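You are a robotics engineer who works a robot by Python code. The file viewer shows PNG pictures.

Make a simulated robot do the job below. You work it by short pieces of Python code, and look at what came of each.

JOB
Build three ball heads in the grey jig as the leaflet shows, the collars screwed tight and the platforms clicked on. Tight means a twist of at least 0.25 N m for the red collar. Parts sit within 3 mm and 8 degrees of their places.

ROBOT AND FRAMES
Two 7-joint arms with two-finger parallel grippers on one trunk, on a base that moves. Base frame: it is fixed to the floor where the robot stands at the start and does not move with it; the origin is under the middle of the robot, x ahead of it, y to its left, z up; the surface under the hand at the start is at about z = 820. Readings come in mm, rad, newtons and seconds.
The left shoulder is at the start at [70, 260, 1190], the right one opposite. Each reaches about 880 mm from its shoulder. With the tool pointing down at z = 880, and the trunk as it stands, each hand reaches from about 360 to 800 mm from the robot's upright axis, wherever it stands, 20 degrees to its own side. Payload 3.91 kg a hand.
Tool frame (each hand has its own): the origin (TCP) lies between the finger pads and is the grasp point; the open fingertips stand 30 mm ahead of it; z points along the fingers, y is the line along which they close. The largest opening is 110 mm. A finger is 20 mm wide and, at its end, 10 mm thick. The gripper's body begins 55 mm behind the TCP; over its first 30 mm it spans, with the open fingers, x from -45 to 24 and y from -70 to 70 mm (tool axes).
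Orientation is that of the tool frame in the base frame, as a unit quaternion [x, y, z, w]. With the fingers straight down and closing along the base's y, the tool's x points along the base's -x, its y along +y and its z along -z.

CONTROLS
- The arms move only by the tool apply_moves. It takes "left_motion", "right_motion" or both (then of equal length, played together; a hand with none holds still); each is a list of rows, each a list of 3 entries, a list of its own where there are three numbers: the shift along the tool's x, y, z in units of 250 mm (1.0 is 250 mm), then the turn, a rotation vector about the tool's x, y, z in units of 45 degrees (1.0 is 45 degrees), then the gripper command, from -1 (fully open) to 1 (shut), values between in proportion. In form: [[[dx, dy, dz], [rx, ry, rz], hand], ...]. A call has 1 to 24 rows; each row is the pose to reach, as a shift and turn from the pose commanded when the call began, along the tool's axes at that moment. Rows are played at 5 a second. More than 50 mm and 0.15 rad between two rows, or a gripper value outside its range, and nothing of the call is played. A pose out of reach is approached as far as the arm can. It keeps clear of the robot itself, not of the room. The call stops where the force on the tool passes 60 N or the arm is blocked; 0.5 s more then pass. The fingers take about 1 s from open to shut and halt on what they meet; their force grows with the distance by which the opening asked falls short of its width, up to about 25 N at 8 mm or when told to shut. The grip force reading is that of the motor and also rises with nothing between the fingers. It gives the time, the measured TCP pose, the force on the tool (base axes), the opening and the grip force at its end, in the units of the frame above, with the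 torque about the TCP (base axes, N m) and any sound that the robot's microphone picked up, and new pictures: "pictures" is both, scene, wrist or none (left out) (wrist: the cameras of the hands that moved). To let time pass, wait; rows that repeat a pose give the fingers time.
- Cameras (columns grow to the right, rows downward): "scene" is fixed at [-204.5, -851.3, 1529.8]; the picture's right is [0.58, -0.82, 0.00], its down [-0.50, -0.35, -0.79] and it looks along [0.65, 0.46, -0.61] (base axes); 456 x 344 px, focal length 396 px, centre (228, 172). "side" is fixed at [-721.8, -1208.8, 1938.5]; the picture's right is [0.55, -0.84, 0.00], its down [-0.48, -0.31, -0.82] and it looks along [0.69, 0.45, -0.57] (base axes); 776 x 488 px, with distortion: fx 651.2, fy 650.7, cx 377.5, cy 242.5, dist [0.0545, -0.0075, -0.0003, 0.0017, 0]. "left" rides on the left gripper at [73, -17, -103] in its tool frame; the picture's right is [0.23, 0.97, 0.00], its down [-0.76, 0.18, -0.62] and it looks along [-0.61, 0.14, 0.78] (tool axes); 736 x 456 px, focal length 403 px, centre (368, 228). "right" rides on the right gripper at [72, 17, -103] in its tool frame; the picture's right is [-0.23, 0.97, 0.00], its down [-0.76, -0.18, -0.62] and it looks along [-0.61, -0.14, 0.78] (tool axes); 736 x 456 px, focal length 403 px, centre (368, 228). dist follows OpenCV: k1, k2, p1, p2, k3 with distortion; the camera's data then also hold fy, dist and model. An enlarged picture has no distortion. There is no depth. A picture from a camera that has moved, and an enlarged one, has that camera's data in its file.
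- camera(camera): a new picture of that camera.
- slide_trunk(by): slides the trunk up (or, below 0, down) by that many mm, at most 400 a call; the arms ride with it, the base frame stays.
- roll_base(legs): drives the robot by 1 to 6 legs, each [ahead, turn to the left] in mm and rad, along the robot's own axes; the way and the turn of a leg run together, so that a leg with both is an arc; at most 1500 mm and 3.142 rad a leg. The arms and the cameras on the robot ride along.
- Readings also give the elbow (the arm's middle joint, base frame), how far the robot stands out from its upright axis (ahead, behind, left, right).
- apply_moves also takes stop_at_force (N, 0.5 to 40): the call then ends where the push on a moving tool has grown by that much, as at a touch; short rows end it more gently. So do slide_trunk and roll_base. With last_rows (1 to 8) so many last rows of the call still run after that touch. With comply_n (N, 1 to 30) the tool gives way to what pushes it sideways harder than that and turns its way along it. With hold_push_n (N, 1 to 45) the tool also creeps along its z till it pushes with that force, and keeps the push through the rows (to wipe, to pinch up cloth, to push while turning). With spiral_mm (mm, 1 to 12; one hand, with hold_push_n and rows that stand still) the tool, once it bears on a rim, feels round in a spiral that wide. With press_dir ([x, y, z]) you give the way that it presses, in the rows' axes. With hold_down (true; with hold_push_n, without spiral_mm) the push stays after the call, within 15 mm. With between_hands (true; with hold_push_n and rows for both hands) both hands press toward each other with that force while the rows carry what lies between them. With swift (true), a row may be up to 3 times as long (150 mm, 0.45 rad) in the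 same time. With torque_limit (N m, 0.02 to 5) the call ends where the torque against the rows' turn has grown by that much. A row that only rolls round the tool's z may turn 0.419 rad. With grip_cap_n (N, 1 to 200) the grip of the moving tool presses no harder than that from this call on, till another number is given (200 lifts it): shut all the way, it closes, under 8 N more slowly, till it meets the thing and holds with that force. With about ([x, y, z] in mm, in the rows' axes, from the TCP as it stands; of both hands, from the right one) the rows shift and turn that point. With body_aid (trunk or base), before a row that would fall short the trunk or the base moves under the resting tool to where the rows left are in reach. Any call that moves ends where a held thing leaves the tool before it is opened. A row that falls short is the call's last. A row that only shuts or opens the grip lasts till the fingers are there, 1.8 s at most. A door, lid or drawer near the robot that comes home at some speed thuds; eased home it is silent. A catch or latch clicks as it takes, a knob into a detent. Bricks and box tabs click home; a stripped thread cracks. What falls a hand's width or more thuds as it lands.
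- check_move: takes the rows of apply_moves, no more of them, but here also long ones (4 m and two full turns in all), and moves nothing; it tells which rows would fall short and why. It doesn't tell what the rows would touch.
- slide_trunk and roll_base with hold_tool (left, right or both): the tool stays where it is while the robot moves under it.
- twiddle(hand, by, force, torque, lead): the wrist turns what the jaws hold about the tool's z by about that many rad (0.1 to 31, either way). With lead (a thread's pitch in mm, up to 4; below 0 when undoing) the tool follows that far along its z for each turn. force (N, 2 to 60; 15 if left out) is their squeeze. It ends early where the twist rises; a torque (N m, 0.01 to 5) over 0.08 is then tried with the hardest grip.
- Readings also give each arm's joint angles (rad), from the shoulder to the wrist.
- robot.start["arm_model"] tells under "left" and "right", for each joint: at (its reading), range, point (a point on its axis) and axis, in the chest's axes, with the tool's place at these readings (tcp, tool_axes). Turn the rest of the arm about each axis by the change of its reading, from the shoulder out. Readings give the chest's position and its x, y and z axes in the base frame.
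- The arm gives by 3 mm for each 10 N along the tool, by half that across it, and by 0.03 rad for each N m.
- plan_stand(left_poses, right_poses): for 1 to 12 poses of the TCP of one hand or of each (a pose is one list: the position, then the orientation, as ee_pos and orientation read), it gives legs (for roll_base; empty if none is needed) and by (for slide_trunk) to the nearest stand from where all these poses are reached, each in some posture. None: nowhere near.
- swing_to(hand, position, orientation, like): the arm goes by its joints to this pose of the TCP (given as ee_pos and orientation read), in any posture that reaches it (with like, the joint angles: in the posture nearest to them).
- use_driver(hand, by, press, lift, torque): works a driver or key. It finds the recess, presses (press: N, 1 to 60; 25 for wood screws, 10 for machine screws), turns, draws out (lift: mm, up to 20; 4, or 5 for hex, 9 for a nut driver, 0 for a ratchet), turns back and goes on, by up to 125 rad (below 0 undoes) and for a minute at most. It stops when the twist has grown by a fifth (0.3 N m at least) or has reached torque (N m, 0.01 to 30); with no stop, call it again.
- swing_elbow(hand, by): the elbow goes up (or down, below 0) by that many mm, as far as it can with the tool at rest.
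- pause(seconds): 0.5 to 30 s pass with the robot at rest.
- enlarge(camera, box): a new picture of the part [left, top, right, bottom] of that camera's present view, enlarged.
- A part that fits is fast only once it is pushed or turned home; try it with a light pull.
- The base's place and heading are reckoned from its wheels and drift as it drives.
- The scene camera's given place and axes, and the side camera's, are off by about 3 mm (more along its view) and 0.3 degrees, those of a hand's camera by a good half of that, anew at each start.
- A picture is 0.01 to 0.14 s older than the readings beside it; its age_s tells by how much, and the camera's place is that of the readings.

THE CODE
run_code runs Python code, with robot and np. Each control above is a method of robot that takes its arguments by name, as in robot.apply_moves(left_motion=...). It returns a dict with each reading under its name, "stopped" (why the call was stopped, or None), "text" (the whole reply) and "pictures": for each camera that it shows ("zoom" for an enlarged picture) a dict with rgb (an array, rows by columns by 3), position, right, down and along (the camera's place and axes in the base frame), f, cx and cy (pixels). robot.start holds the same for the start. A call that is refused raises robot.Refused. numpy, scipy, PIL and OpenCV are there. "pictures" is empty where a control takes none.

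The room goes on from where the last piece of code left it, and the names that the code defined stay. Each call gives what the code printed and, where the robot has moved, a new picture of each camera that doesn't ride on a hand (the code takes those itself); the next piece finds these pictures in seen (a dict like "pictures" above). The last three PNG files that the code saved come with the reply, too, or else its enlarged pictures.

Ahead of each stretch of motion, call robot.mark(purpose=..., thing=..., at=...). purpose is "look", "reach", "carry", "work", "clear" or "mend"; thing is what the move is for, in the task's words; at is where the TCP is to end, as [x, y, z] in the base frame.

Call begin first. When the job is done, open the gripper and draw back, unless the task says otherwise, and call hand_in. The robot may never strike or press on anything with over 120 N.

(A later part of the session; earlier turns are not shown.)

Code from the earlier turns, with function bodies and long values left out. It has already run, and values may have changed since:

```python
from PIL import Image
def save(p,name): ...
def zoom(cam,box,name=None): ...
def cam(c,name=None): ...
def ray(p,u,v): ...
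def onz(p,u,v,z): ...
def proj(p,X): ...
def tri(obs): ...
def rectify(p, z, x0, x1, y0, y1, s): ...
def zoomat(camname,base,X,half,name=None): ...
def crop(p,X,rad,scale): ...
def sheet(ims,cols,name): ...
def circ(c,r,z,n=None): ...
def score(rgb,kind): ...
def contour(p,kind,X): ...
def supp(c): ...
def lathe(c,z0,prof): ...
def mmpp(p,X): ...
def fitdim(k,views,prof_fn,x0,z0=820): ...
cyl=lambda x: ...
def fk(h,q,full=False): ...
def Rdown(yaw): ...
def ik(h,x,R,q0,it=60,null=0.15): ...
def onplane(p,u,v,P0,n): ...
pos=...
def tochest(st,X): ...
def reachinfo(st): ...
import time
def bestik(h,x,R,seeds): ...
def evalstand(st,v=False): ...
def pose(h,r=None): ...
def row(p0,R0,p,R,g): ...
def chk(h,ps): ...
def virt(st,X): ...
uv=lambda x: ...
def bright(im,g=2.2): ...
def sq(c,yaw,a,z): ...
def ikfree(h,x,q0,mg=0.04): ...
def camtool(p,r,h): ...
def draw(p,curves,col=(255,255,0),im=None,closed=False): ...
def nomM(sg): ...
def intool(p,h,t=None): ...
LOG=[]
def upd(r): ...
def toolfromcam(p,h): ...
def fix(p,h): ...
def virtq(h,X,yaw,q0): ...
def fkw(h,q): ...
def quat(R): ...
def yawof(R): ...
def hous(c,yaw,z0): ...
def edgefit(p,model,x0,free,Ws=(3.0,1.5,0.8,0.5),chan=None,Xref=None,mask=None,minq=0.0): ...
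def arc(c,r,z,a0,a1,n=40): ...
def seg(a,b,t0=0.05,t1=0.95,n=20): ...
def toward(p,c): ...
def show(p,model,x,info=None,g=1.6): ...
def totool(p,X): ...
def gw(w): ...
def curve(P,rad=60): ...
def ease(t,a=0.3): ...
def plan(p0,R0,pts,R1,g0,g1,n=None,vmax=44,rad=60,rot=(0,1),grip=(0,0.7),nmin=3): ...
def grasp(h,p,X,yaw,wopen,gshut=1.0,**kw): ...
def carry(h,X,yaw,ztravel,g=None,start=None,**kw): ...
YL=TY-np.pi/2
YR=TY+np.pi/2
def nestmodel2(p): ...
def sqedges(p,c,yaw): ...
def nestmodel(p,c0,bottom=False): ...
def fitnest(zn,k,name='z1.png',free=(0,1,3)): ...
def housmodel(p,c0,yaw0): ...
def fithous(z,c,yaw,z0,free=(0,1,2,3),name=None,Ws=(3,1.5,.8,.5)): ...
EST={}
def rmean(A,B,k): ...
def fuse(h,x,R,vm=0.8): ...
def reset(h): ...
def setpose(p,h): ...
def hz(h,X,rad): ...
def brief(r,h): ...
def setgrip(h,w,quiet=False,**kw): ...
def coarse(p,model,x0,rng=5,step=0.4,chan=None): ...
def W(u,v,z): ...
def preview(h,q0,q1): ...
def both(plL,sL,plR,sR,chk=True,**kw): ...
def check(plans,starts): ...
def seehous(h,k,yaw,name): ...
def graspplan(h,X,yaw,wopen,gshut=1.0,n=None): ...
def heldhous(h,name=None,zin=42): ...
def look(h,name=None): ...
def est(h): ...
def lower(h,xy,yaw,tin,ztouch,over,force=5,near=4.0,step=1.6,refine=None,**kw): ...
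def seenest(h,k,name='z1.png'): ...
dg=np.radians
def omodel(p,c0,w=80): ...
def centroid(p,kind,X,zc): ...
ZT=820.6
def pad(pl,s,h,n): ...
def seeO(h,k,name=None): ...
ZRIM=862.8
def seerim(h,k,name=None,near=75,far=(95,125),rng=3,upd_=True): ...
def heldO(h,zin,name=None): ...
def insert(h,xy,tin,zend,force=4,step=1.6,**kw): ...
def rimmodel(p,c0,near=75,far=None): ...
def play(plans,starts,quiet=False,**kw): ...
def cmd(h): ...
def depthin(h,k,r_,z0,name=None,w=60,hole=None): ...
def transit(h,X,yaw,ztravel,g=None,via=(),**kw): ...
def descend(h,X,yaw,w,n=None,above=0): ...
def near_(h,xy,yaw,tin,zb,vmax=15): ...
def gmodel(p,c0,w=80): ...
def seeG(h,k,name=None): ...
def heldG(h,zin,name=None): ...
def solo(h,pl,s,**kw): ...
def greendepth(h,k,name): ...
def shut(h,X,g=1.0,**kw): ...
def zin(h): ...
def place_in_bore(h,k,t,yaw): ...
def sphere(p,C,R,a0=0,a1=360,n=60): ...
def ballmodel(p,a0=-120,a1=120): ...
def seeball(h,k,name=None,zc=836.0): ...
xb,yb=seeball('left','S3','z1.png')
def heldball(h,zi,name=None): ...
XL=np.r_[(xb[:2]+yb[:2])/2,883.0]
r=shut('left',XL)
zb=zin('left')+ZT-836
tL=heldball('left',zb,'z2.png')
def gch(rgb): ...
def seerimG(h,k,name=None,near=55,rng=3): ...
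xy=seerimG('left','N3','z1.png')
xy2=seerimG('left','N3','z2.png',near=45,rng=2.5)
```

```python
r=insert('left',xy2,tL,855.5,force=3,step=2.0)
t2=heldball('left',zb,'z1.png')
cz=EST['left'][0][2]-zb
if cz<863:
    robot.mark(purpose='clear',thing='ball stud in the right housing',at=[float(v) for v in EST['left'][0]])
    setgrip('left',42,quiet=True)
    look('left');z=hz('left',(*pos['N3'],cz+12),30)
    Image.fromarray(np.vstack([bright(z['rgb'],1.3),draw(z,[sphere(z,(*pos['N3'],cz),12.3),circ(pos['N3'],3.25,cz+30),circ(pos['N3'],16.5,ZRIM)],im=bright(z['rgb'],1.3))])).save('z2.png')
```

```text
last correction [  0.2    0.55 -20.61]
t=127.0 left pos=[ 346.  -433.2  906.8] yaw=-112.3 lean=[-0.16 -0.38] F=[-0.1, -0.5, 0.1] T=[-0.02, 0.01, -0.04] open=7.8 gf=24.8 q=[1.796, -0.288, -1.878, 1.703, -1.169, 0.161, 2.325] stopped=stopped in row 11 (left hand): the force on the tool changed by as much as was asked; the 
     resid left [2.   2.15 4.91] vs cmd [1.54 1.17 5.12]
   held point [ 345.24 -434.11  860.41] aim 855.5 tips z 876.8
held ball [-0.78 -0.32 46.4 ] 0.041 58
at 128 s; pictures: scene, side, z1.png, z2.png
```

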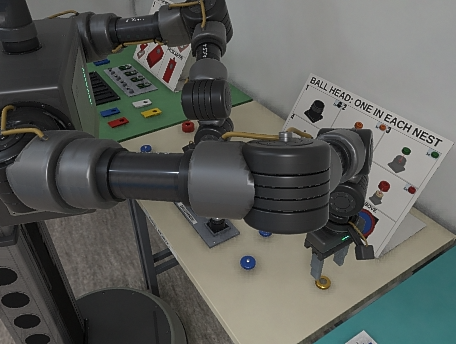

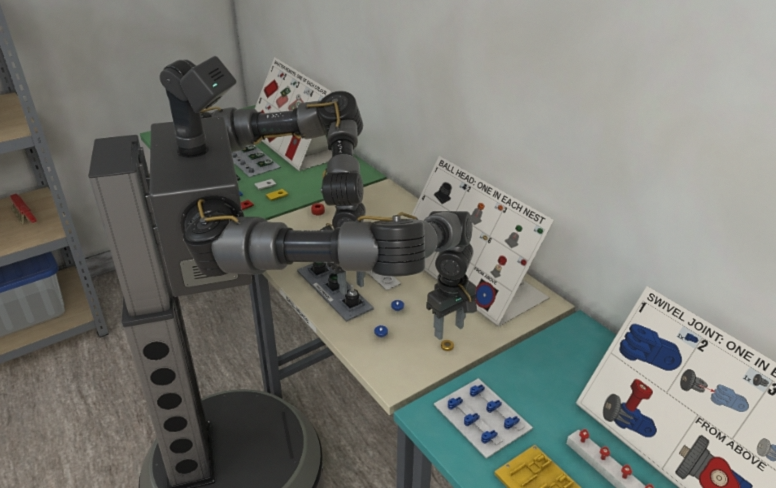

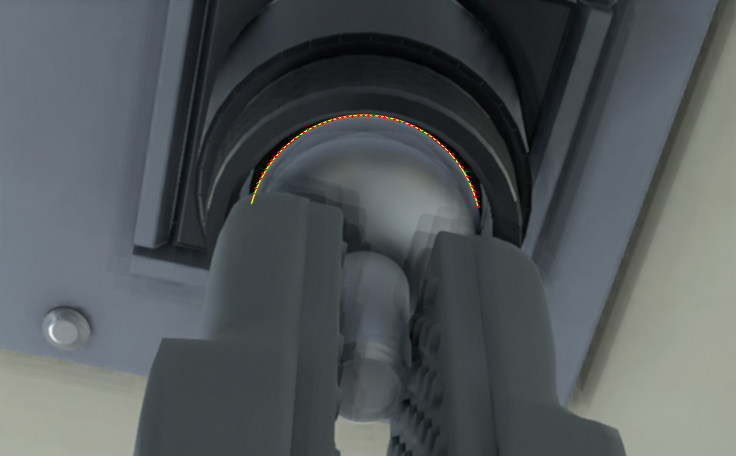

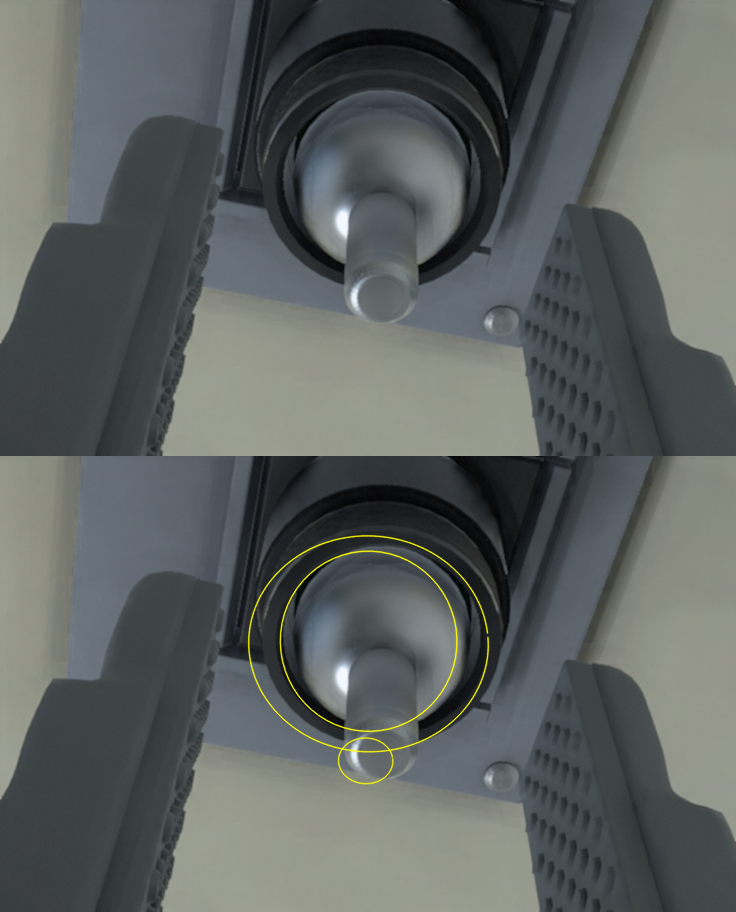

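```python
ZBC=860.2
def stemlean(h,k,name=None):
    look(h);z=hz(h,(*pos[k],ZBC+12),30);a=toward(z,pos[k])
    m=lambda x:[(sphere(z,x[:3],12.3,-130,130),0),(arc(x[:2],16.5,ZRIM,a+dg(110),a+dg(150),12),1),(arc(x[:2],16.5,ZRIM,a-dg(150),a-dg(110),12),1)]
    m0=lambda x:[(c,-1 if i==0 else p_) for i,(c,p_) in enumerate(m(x))]
    x=coarse(z,m0,[*pos[k],ZBC],rng=3.5,step=0.25);x,info=edgefit(z,m0,x,[0,1],Ws=(.6,.4))
    mt=lambda y:[(circ(y[:2],3.25,y[2],40),0),(arc(y[:2],4.1,y[2]-0.8,a+dg(110),a+dg(250),20),0)]
    y=coarse(z,mt,[*x[:2],ZBC+30],rng=2.5,step=0.2);y,i2=edgefit(z,mt,y,[0,1],Ws=(.4,.3))
    print('ball',k,x[:2],'stem lean deg',np.degrees((y[:2]-x[:2])/30),round(info['rms'],3),round(i2['rms'],3))
    if name: Image.fromarray(draw(z,[c for c,_ in mt(y)],im=show(z,m,x,info,1.2))).save(name)
    return x,y
stemlean('left','N3','z1.png');pos['N3']=(344.0,-435.0)
def doball(s,k,what):
    global tL,zb
    robot.mark(purpose='reach',thing='ball stud',at=[*map(float,pos[s]),883.0])
    solo('left',*transit('left',(*pos[s],925),YL,940,g=42,vmax=30,rad=30),quiet=True)
    xb,yb=seeball('left',s);assert np.linalg.norm(yb[:2]-xb[:2])<1.6 and abs(xb[3]-12.3)<0.3
    XL=np.r_[(xb[:2]+yb[:2])/2,883.0]
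    solo('left',*descend('left',XL,YL,24,n=5,above=0.5),quiet=True)
    r=shut('left',XL);zb=zin('left')+ZT-836;assert 5<r['left_opening']<9.5
    robot.mark(purpose='carry',thing='ball stud to the '+what+' housing',at=[*map(float,pos[k]),906])
    solo('left',*transit('left',(*pos[k],952),YL,955,vmax=30,rad=35))
    tL=heldball('left',zb);p0=np.array(pos[k])
    xy=seerimG('left',k);assert np.linalg.norm(xy-p0)<2.5
    near_('left',xy,YL,tL,ZRIM+13)
    xy2=seerimG('left',k,'z2.png',near=45,rng=2.5);assert np.linalg.norm(xy-xy2)<2.5
    r=insert('left',xy2,tL,856.0,force=3,step=2.0)
    cz=EST['left'][0][2]-zb;assert cz<863
    robot.mark(purpose='clear',thing='ball stud in the '+what+' housing',at=[float(v) for v in EST['left'][0]])
    setgrip('left',42,quiet=True);stemlean('left',k,'z3.png')
doball('S2','N2','middle')
```

```text
ball N3 [ 345.24 -435.76] stem lean deg [ 0.56 -0.05] 0.088 0.061
check: 9 rows; every row is in reach ; min hand gap 283
     resid left [-0.9  0.  -1.2] vs cmd [-0.9  0.  -1.2]
ball [ 500.67 -407.08  836.     12.32] 0.035 60 top offset [0.24 0.23] 0.106
check: 5 rows; every row is in reach ; min hand gap 348
     resid left [0.61 1.67 1.2 ] vs cmd [0.61 1.67 1.2 ]
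   last correction [-0.44 -1.2  -1.36]
t=132.0 left pos=[ 500.8 -406.2  882.3] yaw=-112.6 lean=[-0.16  0.44] F=[0.4, 0.0, 0.1] T=[0.01, -0.01, -0.06] open=7.7 gf=25.0 q=[1.742, 0.028, -1.977, 1.679, -1.157, 0.133, 1.976] stopped=
     resid left [ 0.01  0.77 -0.7 ] vs cmd [ 0.27  1.46 -0.2 ]
check: 10 rows; every row is in reach ; min hand gap 346
t=134.4 left pos=[ 375.7 -359.6  951.9] yaw=-112.4 lean=[0. 0.] F=[-0.6, 0.2, -0.1] T=[0.02, 0.01, 0.0] open=7.8 gf=25.2 q=[1.869, -0.099, -1.784, 2.051, -1.222, 0.154, 2.48] stopped=
     resid left [ 0.85 -2.51 -0.1 ] vs cmd [ 0.85 -2.51 -0.1 ]
held ball [ 0.35 -0.1  46.39] 0.026 60
rim N2 [ 375.58 -357.71] moved [ 0.73 -0.61] 0.028 60 60
     resid left [-0.24 -0.23  1.11] vs cmd [-0.24 -0.23  1.11]
rim N2 [ 374.84 -357.82] moved [-0.74 -0.12] 0.021 60 60
   last correction [ -0.45   0.03 -20.91]
t=137.9 left pos=[ 374.5 -358.1  907.7] yaw=-112.4 lean=[-0.03  0.25] F=[0.8, 0.3, 0.1] T=[0.02, -0.01, -0.02] open=7.8 gf=24.7 q=[1.778, -0.119, -1.854, 2.025, -1.208, 0.056, 2.459] stopped=stopped in row 10 (left hand): the force on the tool changed by as much as was asked; the 
     resid left [-0.35  0.17  5.31] vs cmd [-0.52  0.    6.09]
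   held point [ 374.51 -357.53  861.31] aim 856.0 tips z 877.7
ball N2 [ 374.82 -356.55] stem lean deg [0.76 0.28] 0.101 0.073
at 139 s; pictures: scene, side, z1.png, z2.png, z3.png
```

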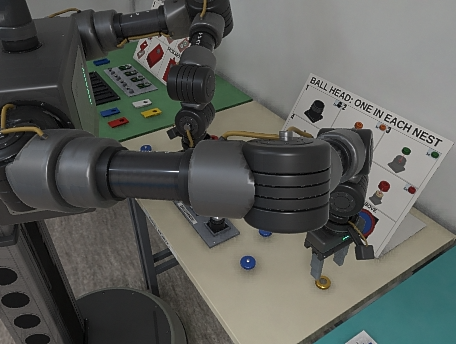

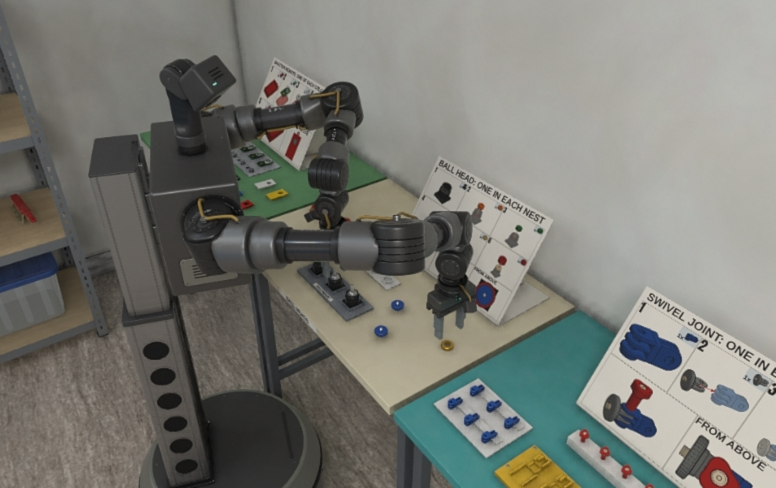

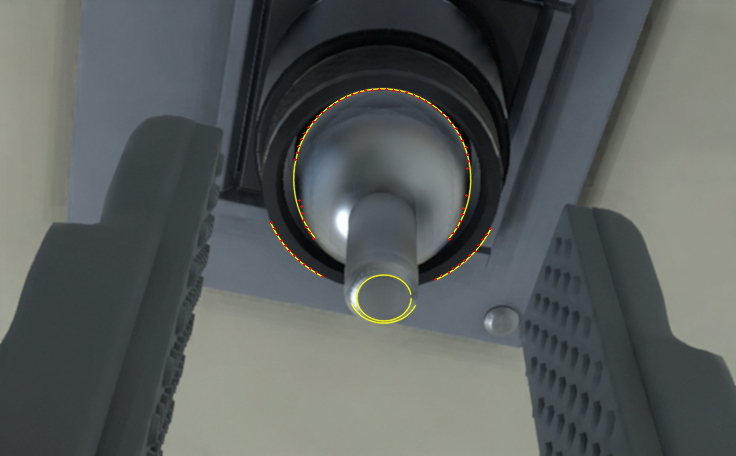

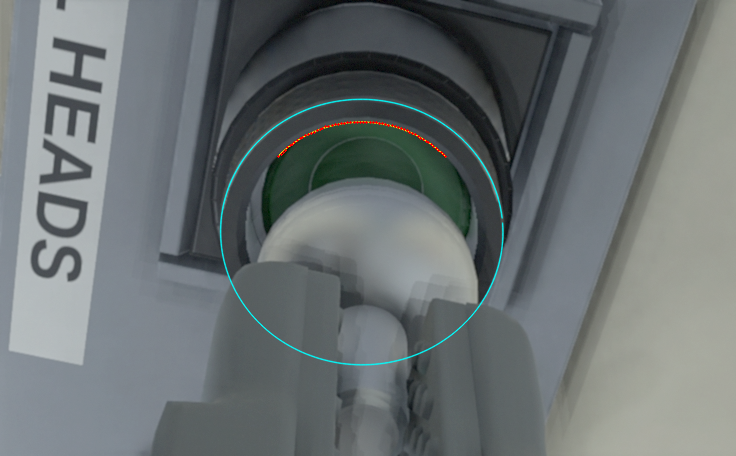

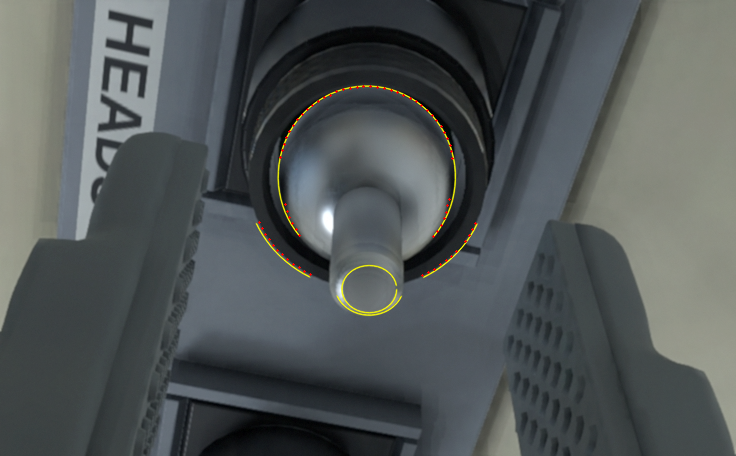

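```python
pos['N1']=(408.4,-278.3);pos['N2']=(375.5,-357.0)
doball('S1','N1','left')
look('left','l.png')
```

```text
check: 9 rows; every row is in reach ; min hand gap 361
     resid left [ 0.8 -0.6  1.5] vs cmd [ 0.8 -0.6  1.5]
ball [ 521.62 -356.92  836.     12.36] 0.03 60 top offset [0.26 0.26] 0.058
check: 5 rows; every row is in reach ; min hand gap 402
     resid left [0.65 0.59 2.4 ] vs cmd [0.65 0.59 2.4 ]
   last correction [-0.47 -0.42 -2.23]
t=142.8 left pos=[ 519.2 -355.8  882.2] yaw=-112.6 lean=[ 0.22 -0.13] F=[0.7, -1.0, -0.2] T=[0.01, -0.03, 0.01] open=7.4 gf=25.0 q=[1.726, 0.168, -1.965, 1.861, -1.176, 0.04, 2.004] stopped=
     resid left [-2.55  0.99 -0.8 ] vs cmd [-2.28  1.24  0.21]
check: 10 rows; every row is in reach ; min hand gap 402
t=144.8 left pos=[ 454.7 -310.7  954.8] yaw=-112.4 lean=[ 0.06 -0.1 ] F=[0.4, 1.2, -0.9] T=[-0.01, 0.0, 0.0] open=0.0 gf=19.6 q=[1.876, 0.154, -1.819, 2.197, -1.236, 0.127, 2.363] stopped=stopped in row 8 (left hand): the held thing left the tool; the commanded pose is now the 
     resid left [ 46.3 -32.4   2.8] vs cmd [ 46.3 -32.4   2.8]
Traceback (most recent call last):
  File "code68", line 3, in <module>
    doball('S1','N1','left')
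    ~~~~~~^^^^^^^^^^^^^^^^^^
  File "code67", line 23, in doball
    solo('left',*transit('left',(*pos[k],952),YL,955,vmax=30,rad=35))
    ~~~~^^^^^^^^^^^^^^^^^^^^^^^^^^^^^^^^^^^^^^^^^^^^^^^^^^^^^^^^^^^^^
  File "code55", line 3, in solo
    assert check({h:pl},{h:s});r=play({h:pl},{h:s},**kw);assert not r['stopped'],r['stopped'];return r
                                                                ^^^^^^^^^^^^^^^^
AssertionError: stopped in row 8 (left hand): the held thing left the tool; the commanded pose is now the measured one
at 145 s; pictures: scene, side, 414_zoom.png
```

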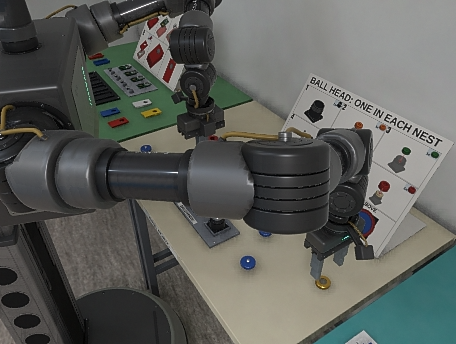

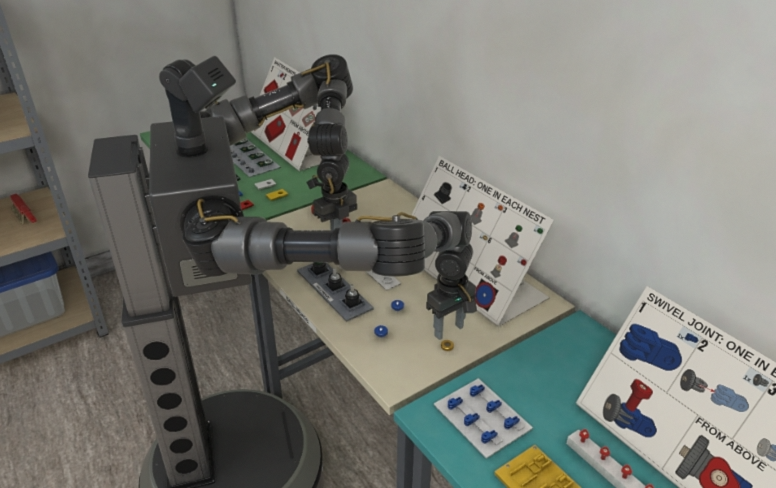

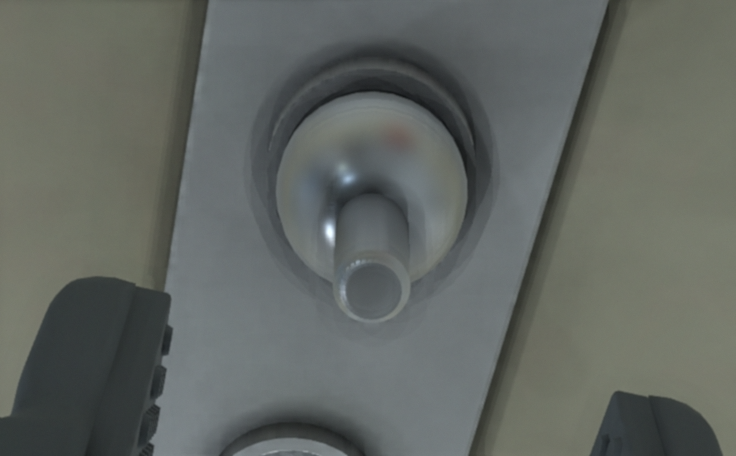

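```python
print(LOG[-1]['text'])
look('left','l.png');look('right','r.png')
zoom('side',[230,180,480,400],'z1.png')
```

```text
time_s: 144.8
left_ee_pos: [454.7, -310.7, 954.8]
left_orientation: [0.831, 0.556, 0.0, 0.001]
left_wrist_force: [0.4, 1.2, -0.9]
left_torque: [-0.01, 0.0, 0.0]
left_opening: 0.0
left_grasp_force: 19.6
left_joint angles: [1.876, 0.154, -1.819, 2.197, -1.236, 0.127, 2.363]
left_elbow: [637.9, -180.3, 1294.1]
right_ee_pos: [344.5, -717.9, 898.8]
right_orientation: [-0.558, 0.83, -0.003, 0.001]
right_wrist_force: [0.5, -0.2, -0.6]
right_torque: [-0.01, 0.03, 0.0]
right_opening: 53.5
right_grasp_force: 0.2
right_joint angles: [1.801, 0.588, -2.101, 1.555, -1.166, 0.194, 0.616]
right_elbow: [120.0, -705.2, 1250.3]
left joints allow a turn about the tool's z of: [5.236, -0.524]
trunk travel left (down, up): [-697.0, 243.0]
robot x, y, heading: [120.9, -108.5, -0.725]
stands out: [633.0, 284.0, 365.0, 530.0]
chest position: [122.1, -108.9, 1187.1]
chest axes: [[0.748, -0.6637, -0.0015], [0.6637, 0.748, -0.0006], [0.0015, -0.0005, 1.0]]
stopped in row 8 (left hand): the held thing left the tool; the commanded pose is now the measured one
at 146 s; pictures: l.png, r.png, z1.png
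```

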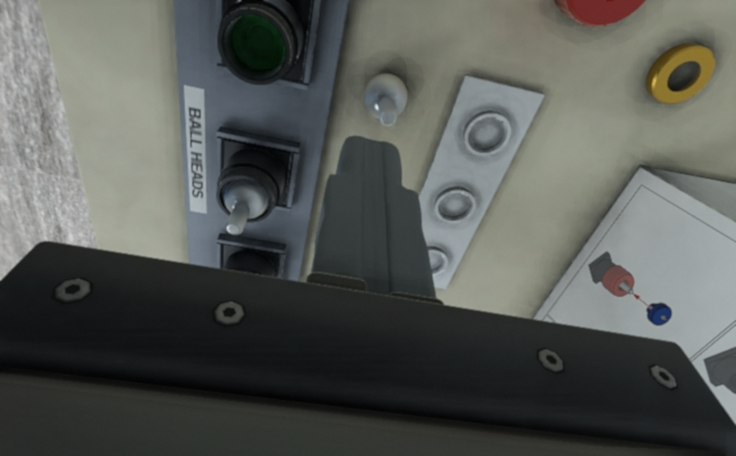

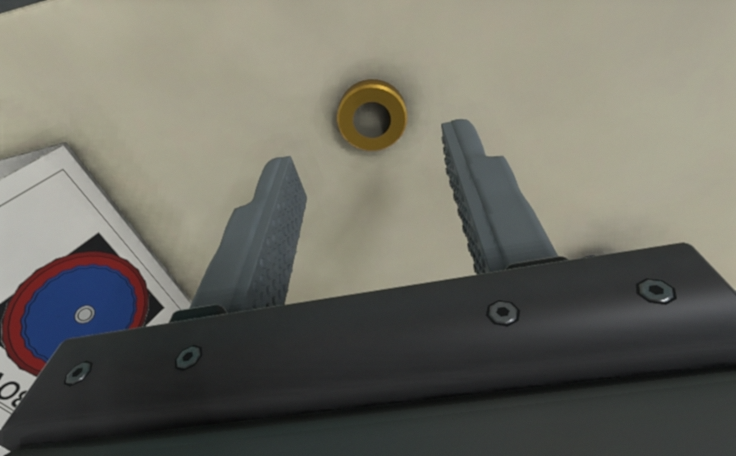

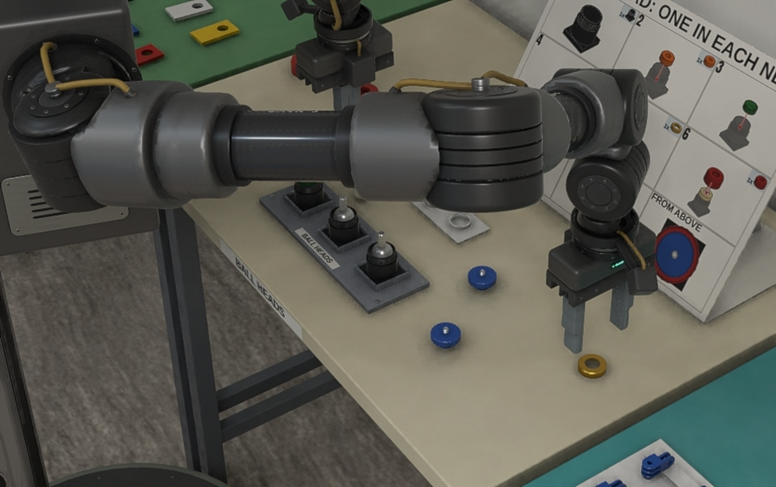

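```python
p=look('left');c0=onz(p,386,93,832.5);print(c0)
ims=[]
for i in range(2):
    z=hz('left',(*c0[:2],845),30);ims.append(z['rgb']);time.sleep(0.6)
Image.fromarray(np.vstack(ims)).save('z1.png')
m2=lambda x:[(sphere(z,x[:3],x[3],-110,110),0)]
x=coarse(z,m2,[*c0[:2],832.5,12.3],rng=4,step=0.3);x,info=edgefit(z,m2,x,[0,1,3],Ws=(.8,.5));print(x,info['rms'])
Image.fromarray(show(z,m2,x,info,1.0)).save('z2.png')
```

```text
[ 463.81 -320.37  832.5 ]
[ 463.19 -322.5   832.5    12.32] 0.0179981473349678
at 146 s; pictures: z1.png, z2.png
```

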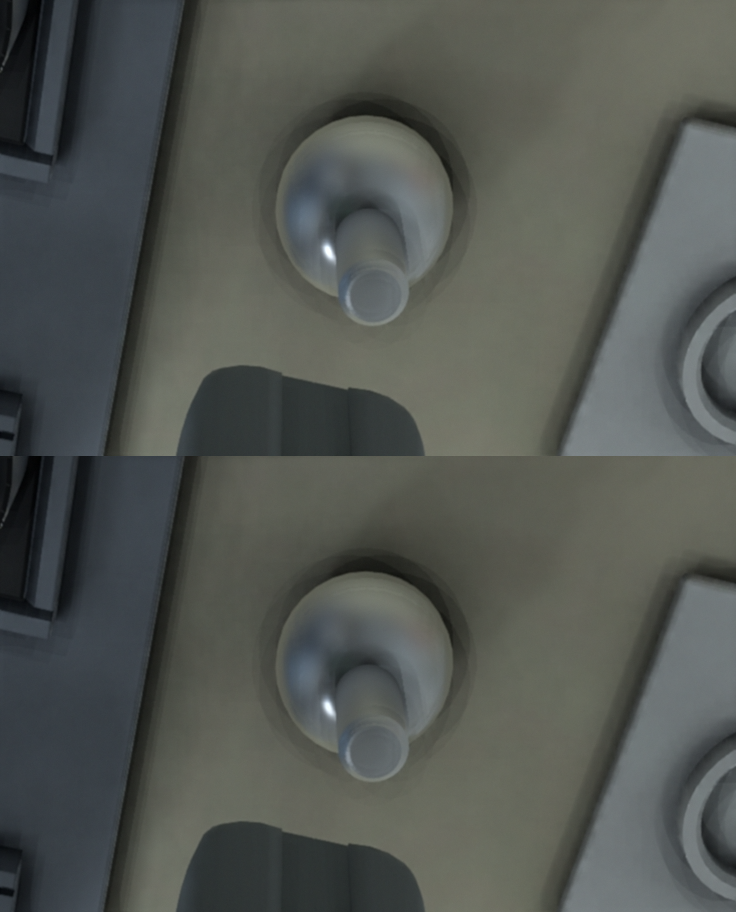

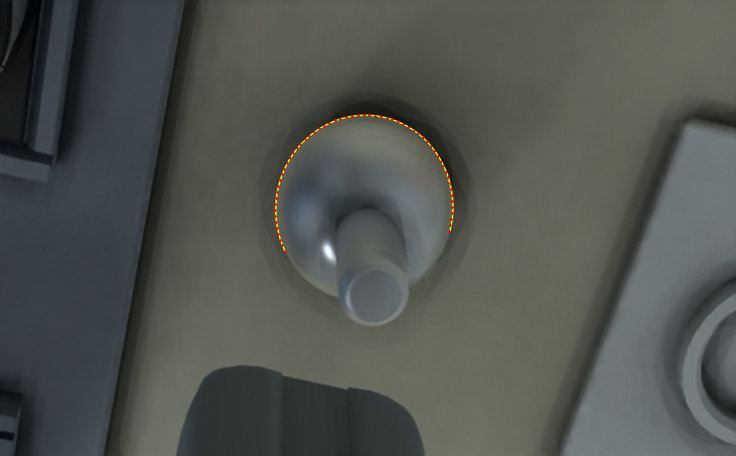

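```python
pos['S1']=tuple(x[:2])
robot.mark(purpose='mend',thing='ball stud that slipped',at=[463.2,-322.5,879.5])
x0,R0=cmd('left');X=np.r_[pos['S1'],918]
pl=plan(x0,R0,[X+[0,0,18],X],Rdown(YL),1.0,gw(38),n=5,grip=(0,0.5))
solo('left',pl,(x0,R0),quiet=True)
look('left');z=hz('left',(*pos['S1'],845),28);m2=lambda x:[(sphere(z,x[:3],x[3],-110,110),0)]
x=coarse(z,m2,[*pos['S1'],832.5,12.3],rng=4,step=0.3);x,info=edgefit(z,m2,x,[0,1,3],Ws=(.8,.5))
mt=lambda y:[(circ(y[:2],3.25,y[2],40),0)]
y=coarse(z,mt,[*x[:2],862.5],rng=2,step=0.2);y,i2=edgefit(z,mt,y,[0,1],Ws=(.4,.3));print(x,y[:2]-x[:2],info['rms'],i2['rms'])
Image.fromarray(draw(z,[mt(y)[0][0]],im=show(z,m2,x,info,1.0))).save('z1.png')
assert abs(x[3]-12.3)<0.3 and np.linalg.norm(y[:2]-x[:2])<2
XL=np.r_[(x[:2]+y[:2])/2,879.0]
solo('left',*descend('left',XL,YL,24,n=5,above=0.5),quiet=True)
r=shut('left',XL);zb=zin('left')+ZT-832.5
tL=heldball('left',zb,'z2.png')
```

```text
check: 5 rows; every row is in reach ; min hand gap 413
     resid left [-1.49  1.    1.3 ] vs cmd [-1.49  1.    1.3 ]
[ 462.85 -321.88  832.5    12.36] [0.21 0.2 ] 0.015963669571943208 0.06421373220022236
check: 5 rows; every row is in reach ; min hand gap 413
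     resid left [ 0.65  0.98 -0.7 ] vs cmd [ 0.65  0.98 -0.7 ]
   last correction [-0.47 -0.71  0.  ]
t=149.4 left pos=[ 462.5 -321.5  878.7] yaw=-112.4 lean=[-0.16  0.03] F=[0.3, -0.5, 0.2] T=[-0.03, 0.0, 0.02] open=8.1 gf=25.3 q=[1.724, 0.124, -1.934, 2.077, -1.197, -0.028, 2.251] stopped=
     resid left [-0.45  0.28 -0.3 ] vs cmd [-0.18  0.7  -0.59]
held ball [ 1.3  -0.06 46.47] 0.028 60
at 149 s; pictures: scene, side, z1.png, z2.png
```

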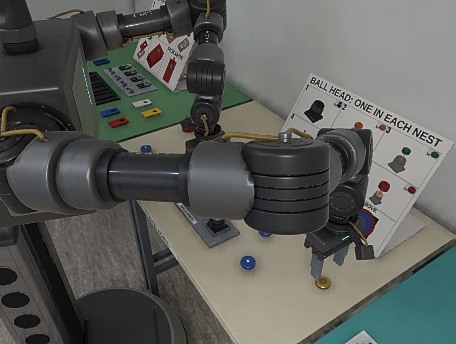

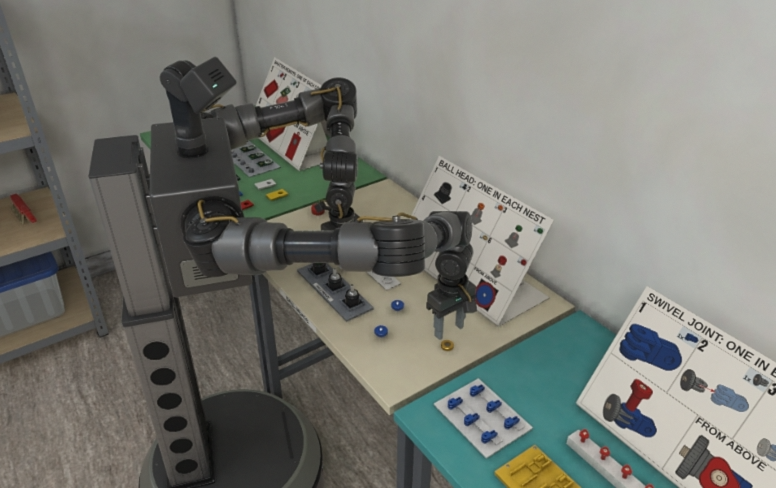

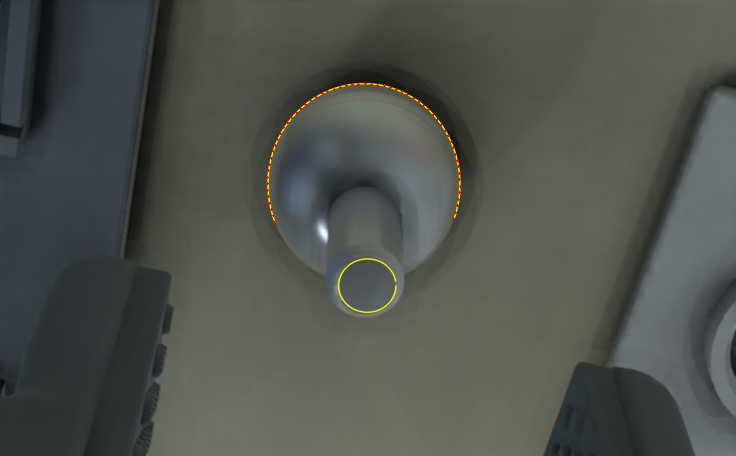

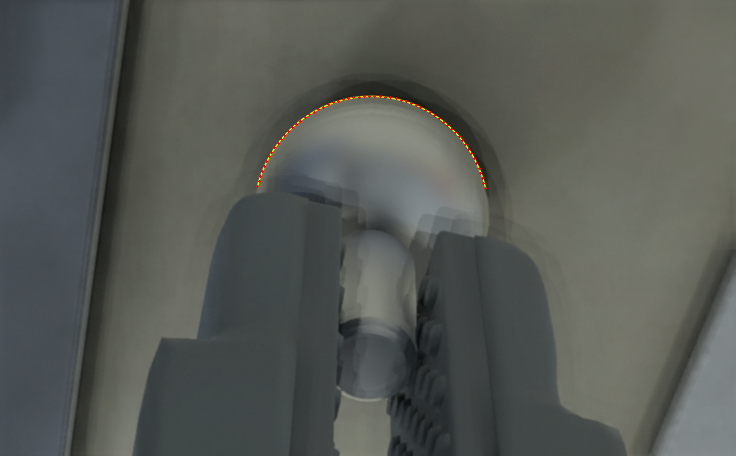

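```python
k='N1'
robot.mark(purpose='carry',thing='ball stud to the left housing',at=[*map(float,pos[k]),906])
solo('left',*transit('left',(*pos[k],950),YL,952,vmax=24,rad=25))
tL=heldball('left',zb);p0=np.array(pos[k])
xy=seerimG('left',k);assert np.linalg.norm(xy-p0)<2.5
near_('left',xy,YL,tL,ZRIM+13)
xy2=seerimG('left',k,'z2.png',near=45,rng=2.5);assert np.linalg.norm(xy-xy2)<2.5
r=insert('left',xy2,tL,856.0,force=3,step=2.0)
cz=EST['left'][0][2]-zb;assert cz<863
robot.mark(purpose='clear',thing='ball stud in the left housing',at=[float(v) for v in EST['left'][0]])
setgrip('left',42,quiet=True);stemlean('left',k,'z3.png')
look('right');zy=hz('right',(*pos['Y3'],826),26)
def ymodel(p,c0,w=80):
    a=toward(p,c0)
    def m(x): # x,y,z0,r,h,rh
        c=x[:2];return [(arc(c,x[3],x[2]+x[4]-1.0,a+np.pi-dg(w),a+np.pi+dg(w)),0),(arc(c,x[3],x[2]+0.5,a-dg(w*.7),a+dg(w*.7)),0),(arc(c,x[5],x[2]+x[4],a-np.pi,a+np.pi*0.95,50),0)]
    return m
c0=centroid(zy,'Y',(*pos['Y3'],826),824.7);m=ymodel(zy,c0)
x,info=edgefit(zy,m,[*c0[:2],ZT,15.5,8.2,8.6],[0,1,3,4,5],Ws=(1,.6,.4));print(x,info['rms'],info['n']);Image.fromarray(show(zy,m,x,info)).save('z1.png')
```

```text
check: 8 rows; every row is in reach ; min hand gap 413
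t=151.4 left pos=[ 407.7 -277.5  950.8] yaw=-112.4 lean=[-0.16  0.03] F=[0.1, -1.1, 0.1] T=[0.02, 0.02, -0.03] open=8.1 gf=25.3 q=[1.871, 0.077, -1.785, 2.365, -1.225, 0.079, 2.602] stopped=
     resid left [-0.7  0.8  0.8] vs cmd [-0.7  0.8  0.8]
held ball [ 1.32 -0.1  46.47] 0.024 60
rim N1 [ 407.64 -279.29] moved [-0.76 -0.99] 0.016 60 60
     resid left [1.08 0.45 1.83] vs cmd [1.08 0.45 1.83]
rim N1 [ 408.38 -278.25] moved [0.74 1.04] 0.018 60 60
   last correction [ -0.21   0.57 -21.63]
t=154.9 left pos=[ 406.3 -278.5  907.2] yaw=-112.4 lean=[-0.06  0.1 ] F=[0.8, 0.2, 0.4] T=[0.0, -0.02, -0.02] open=8.1 gf=24.6 q=[1.766, 0.047, -1.857, 2.323, -1.234, -0.04, 2.573] stopped=stopped in row 10 (left hand): the force on the tool changed by as much as was asked; the 
     resid left [-1.79  1.03  4.73] vs cmd [-1.04  1.35  6.02]
   held point [ 406.66 -277.16  860.73] aim 856.0 tips z 877.2
ball N1 [ 406.85 -279.29] stem lean deg [-0.09 -0.11] 0.126 0.097
[ 342.28 -716.85  820.6    15.75    8.21    8.52] 0.016886064754117587 130
at 156 s; pictures: scene, side, z2.png, z3.png, z1.png
```

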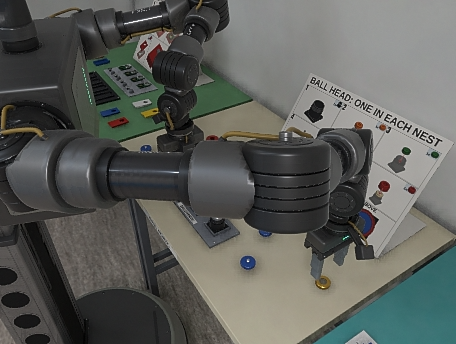

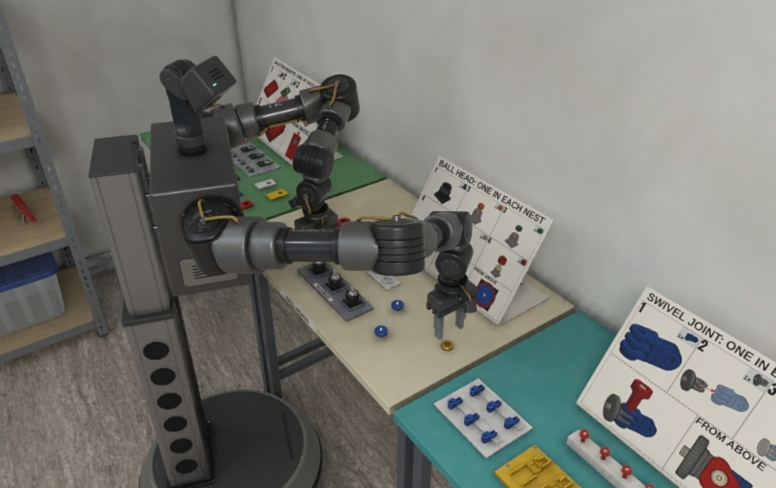

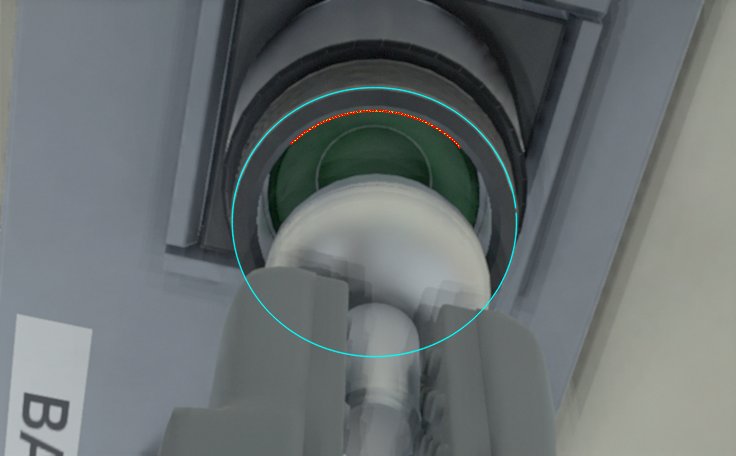

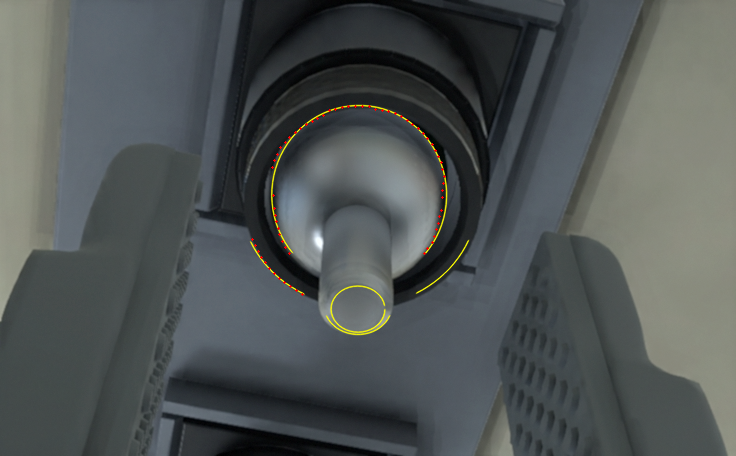

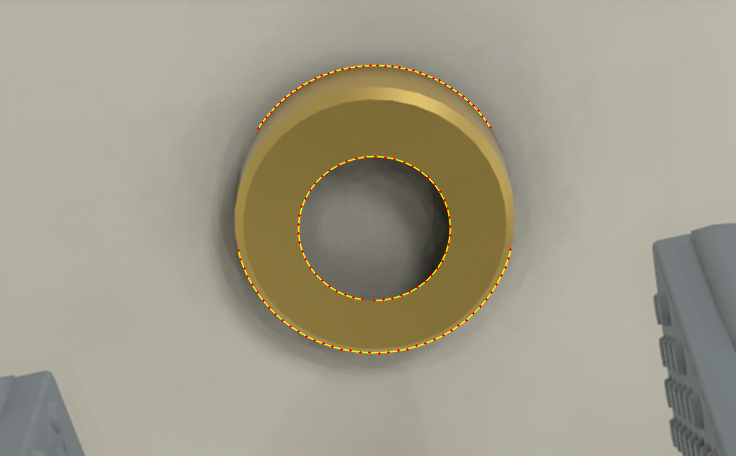

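```python
YD=list(x[3:]);pos['N1']=(407.8,-278.5)
def seeY(h,k,name=None):
    look(h);z=hz(h,(*pos[k],826),28);c0=centroid(z,'Y',(*pos[k],826),ZT+4.1)
    m=ymodel(z,c0);x=coarse(z,m,[*c0[:2],ZT]+YD,rng=1.5,step=0.25);x,info=edgefit(z,m,x,[0,1],Ws=(.8,.5));x2,_=edgefit(z,m,x,[0,1,2],Ws=(.5,));print(k,x[:2],'free z',x2[:3],round(info['rms'],3),info['n'])
    if name: Image.fromarray(show(z,m,x,info)).save(name)
    pos[k]=tuple(x[:2]);return x
def heldY(h,zi,name=None):
    p=look(h);X=p['tcp']+p['R']@[0,0,zi];z=hz(h,X+[0,0,5],26);m=ymodel(z,X,w=50)
    x=coarse(z,m,[*X]+YD,rng=3,step=0.3);x,info=edgefit(z,m,x,[0,1],Ws=(.8,.5));t=totool(z,x[:3]);x2,_=edgefit(z,m,x,[0,1,2],Ws=(.4,))
    print('held',t,'free z',totool(z,x2[:3]),round(info['rms'],3),info['n'],info['N'])
    if name: Image.fromarray(show(z,m,x,info)).save(name)
    return t
xy_=seeY('right','Y3');XR=np.r_[xy_[:2],ZT+34.0]
plL,sL=transit('left',(*pos['Y2'],902),YL,940,g=52,vmax=36,rad=35)
plR,sR=descend('right',XR,YR,46,n=6,above=0.5)
robot.mark(purpose='reach',thing='gold rings',at=[float(v) for v in XR])
r=both(plL,sL,pad(plR,sR,'right',len(plL)),sR);assert r and not r['stopped']
r=shut('right',XR);zinR=zin('right');assert 28<r['right_opening']<33
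tR=heldY('right',zinR,'z1.png')
xy_=seeY('left','Y2','z2.png')
```

```text
Y3 [ 342.28 -716.86] free z [ 342.29 -716.85  820.58] 0.017 130
check: 11 rows; every row is in reach ; min hand gap 439
t=158.6 left pos=[ 628.5 -341.1  901.5] yaw=-112.6 lean=[ 0.29 -0.22] F=[0.0, 0.6, 0.1] T=[0.0, -0.01, 0.03] open=52.5 gf=0.1 q=[1.803, 0.328, -2.053, 1.705, -1.141, 0.159, 1.693] stopped=
     resid left [ 1.  -1.6 -0.5] vs cmd [ 1.  -1.6 -0.5]
t=158.6 right pos=[ 341.8 -717.7  854. ] yaw=67.7 lean=[0.03 0.16] F=[-0.7, -0.1, -0.5] T=[0.0, 0.02, -0.01] open=46.0 gf=0.0 q=[1.71, 0.578, -2.112, 1.51, -1.112, 0.147, 0.597] stopped=
     resid right [-0.48 -0.84 -1.1 ] vs cmd [-0.48 -0.84 -1.1 ]
   last correction [0.35 0.6  0.29]
t=159.2 right pos=[ 341.9 -717.7  855.4] yaw=67.7 lean=[0.03 0.16] F=[-0.24, -0.25, -0.22] T=[0.0, -0.03, 0.02] open=30.6 gf=24.8 q=[1.71, 0.579, -2.11, 1.511, -1.112, 0.147, 0.597] stopped=
held [-0.89  0.05 34.52] free z [-0.86  0.06 34.43] 0.039 130 130
Y2 [ 630.19 -339.12] free z [ 630.19 -339.08  820.71] 0.042 130
at 159 s; pictures: scene, side, z1.png, z2.png
```

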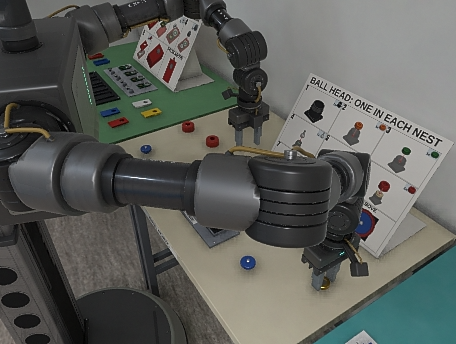

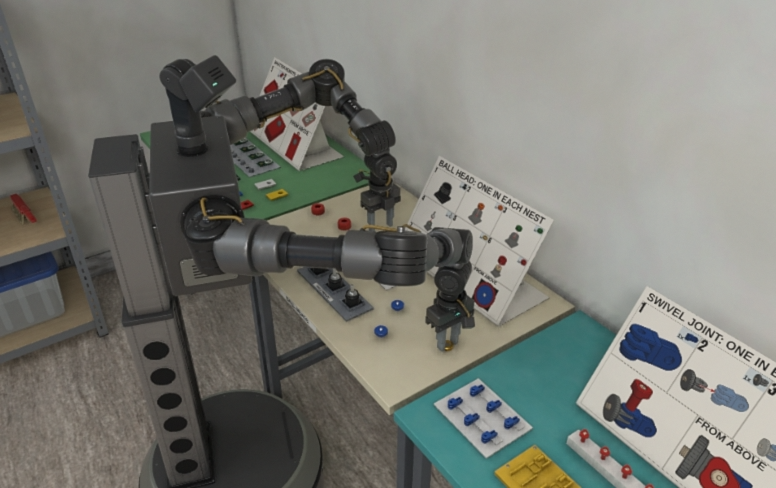

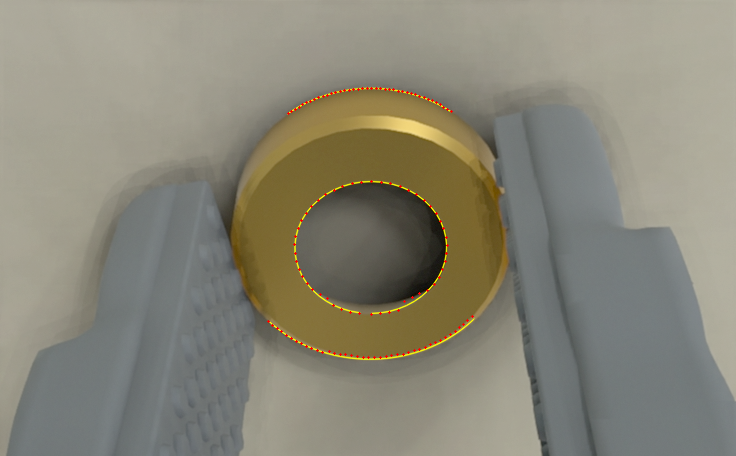

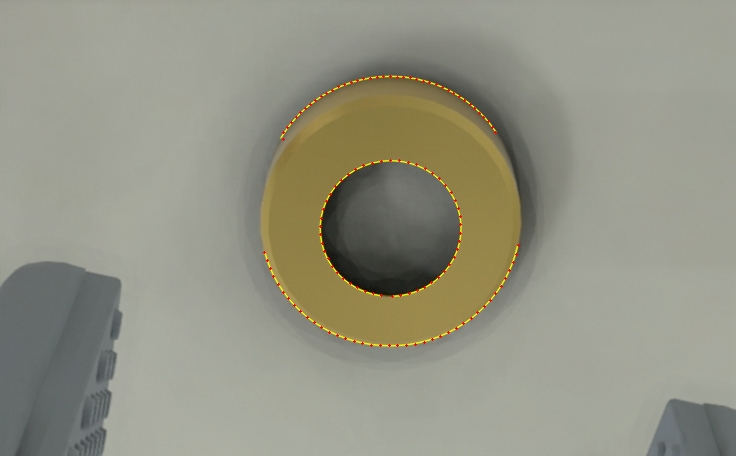

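```python
def seeseat(h,k,name=None,w=70,rng=3):
    look(h);z=hz(h,(*pos[k],ZBC+3),28)
    m=lambda x:[(sphere(z,x[:3],12.25,-w,w),-1)]
    x=coarse(z,m,[*pos[k],ZBC],rng=rng,step=0.25);x,info=edgefit(z,m,x,[0,1],Ws=(.6,.4))
    print('ball',k,x[:2],'moved',x[:2]-pos[k],round(info['rms'],3),info['n'])
    if name: Image.fromarray(draw(z,[circ(x,16.5,ZRIM),circ(x,3.25,ZBC+30)],col=(0,255,255),im=show(z,m,x,info,1.4))).save(name)
    return x[:2]
XL=np.r_[xy_[:2],ZT+33.8]
plR,sR=transit('right',(*pos['N3'],940),YR,948,vmax=36)
plL,sL=descend('left',XL,YL,46,n=6,above=0.5)
robot.mark(purpose='carry',thing='gold ring to the right housing (left hand grips the next one)',at=[*map(float,pos['N3']),899])
r=both(pad(plL,sL,'left',len(plR)),sL,plR,sR);assert r and not r['stopped']
r=shut('left',XL);zinL=zin('left');assert 28<r['left_opening']<33
tL=heldY('left',zinL)
tR=heldY('right',zinR,'z2.png')
xy=seeseat('right','N3','z1.png')
```

```text
check: 15 rows; every row is in reach ; min hand gap 302
t=162.9 left pos=[ 630.4 -338.   855.2] yaw=-112.4 lean=[ 0.06 -0.1 ] F=[-0.5, -0.1, 0.2] T=[-0.01, 0.0, 0.01] open=46.2 gf=0.1 q=[1.724, 0.314, -2.1, 1.66, -1.08, 0.103, 1.665] stopped=
     resid left [0.21 1.12 0.3 ] vs cmd [0.21 1.12 0.3 ]
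t=162.9 right pos=[ 344.7 -435.4  938.2] yaw=67.7 lean=[0.03 0.16] F=[-0.8, -0.4, 0.2] T=[0.02, -0.01, -0.03] open=30.6 gf=24.7 q=[1.873, 0.215, -1.899, 2.236, -1.183, 0.075, 1.653] stopped=
     resid right [ 0.7 -0.4 -1.8] vs cmd [ 0.7 -0.4 -1.8]
   last correction [-0.15 -0.81 -0.72]
t=164.1 left pos=[ 630.3 -338.5  856.2] yaw=-112.3 lean=[ 0.16 -0.03] F=[-1.0, -0.5, -0.3] T=[-0.03, 0.01, -0.01] open=30.8 gf=25.4 q=[1.723, 0.312, -2.1, 1.655, -1.08, 0.103, 1.665] stopped=
     resid left [0.11 0.62 1.8 ] vs cmd [0.2  1.09 1.93]
held [ 0.92 -0.3  34.73] free z [ 1.15 -0.37 34.21] 0.041 128 130
held [-0.98  0.19 34.52] free z [-0.53  0.22 33.67] 0.09 130 130
ball N3 [ 345.49 -433.35] moved [1.49 1.65] 0.11 60
at 164 s; pictures: scene, side, z2.png, z1.png
```

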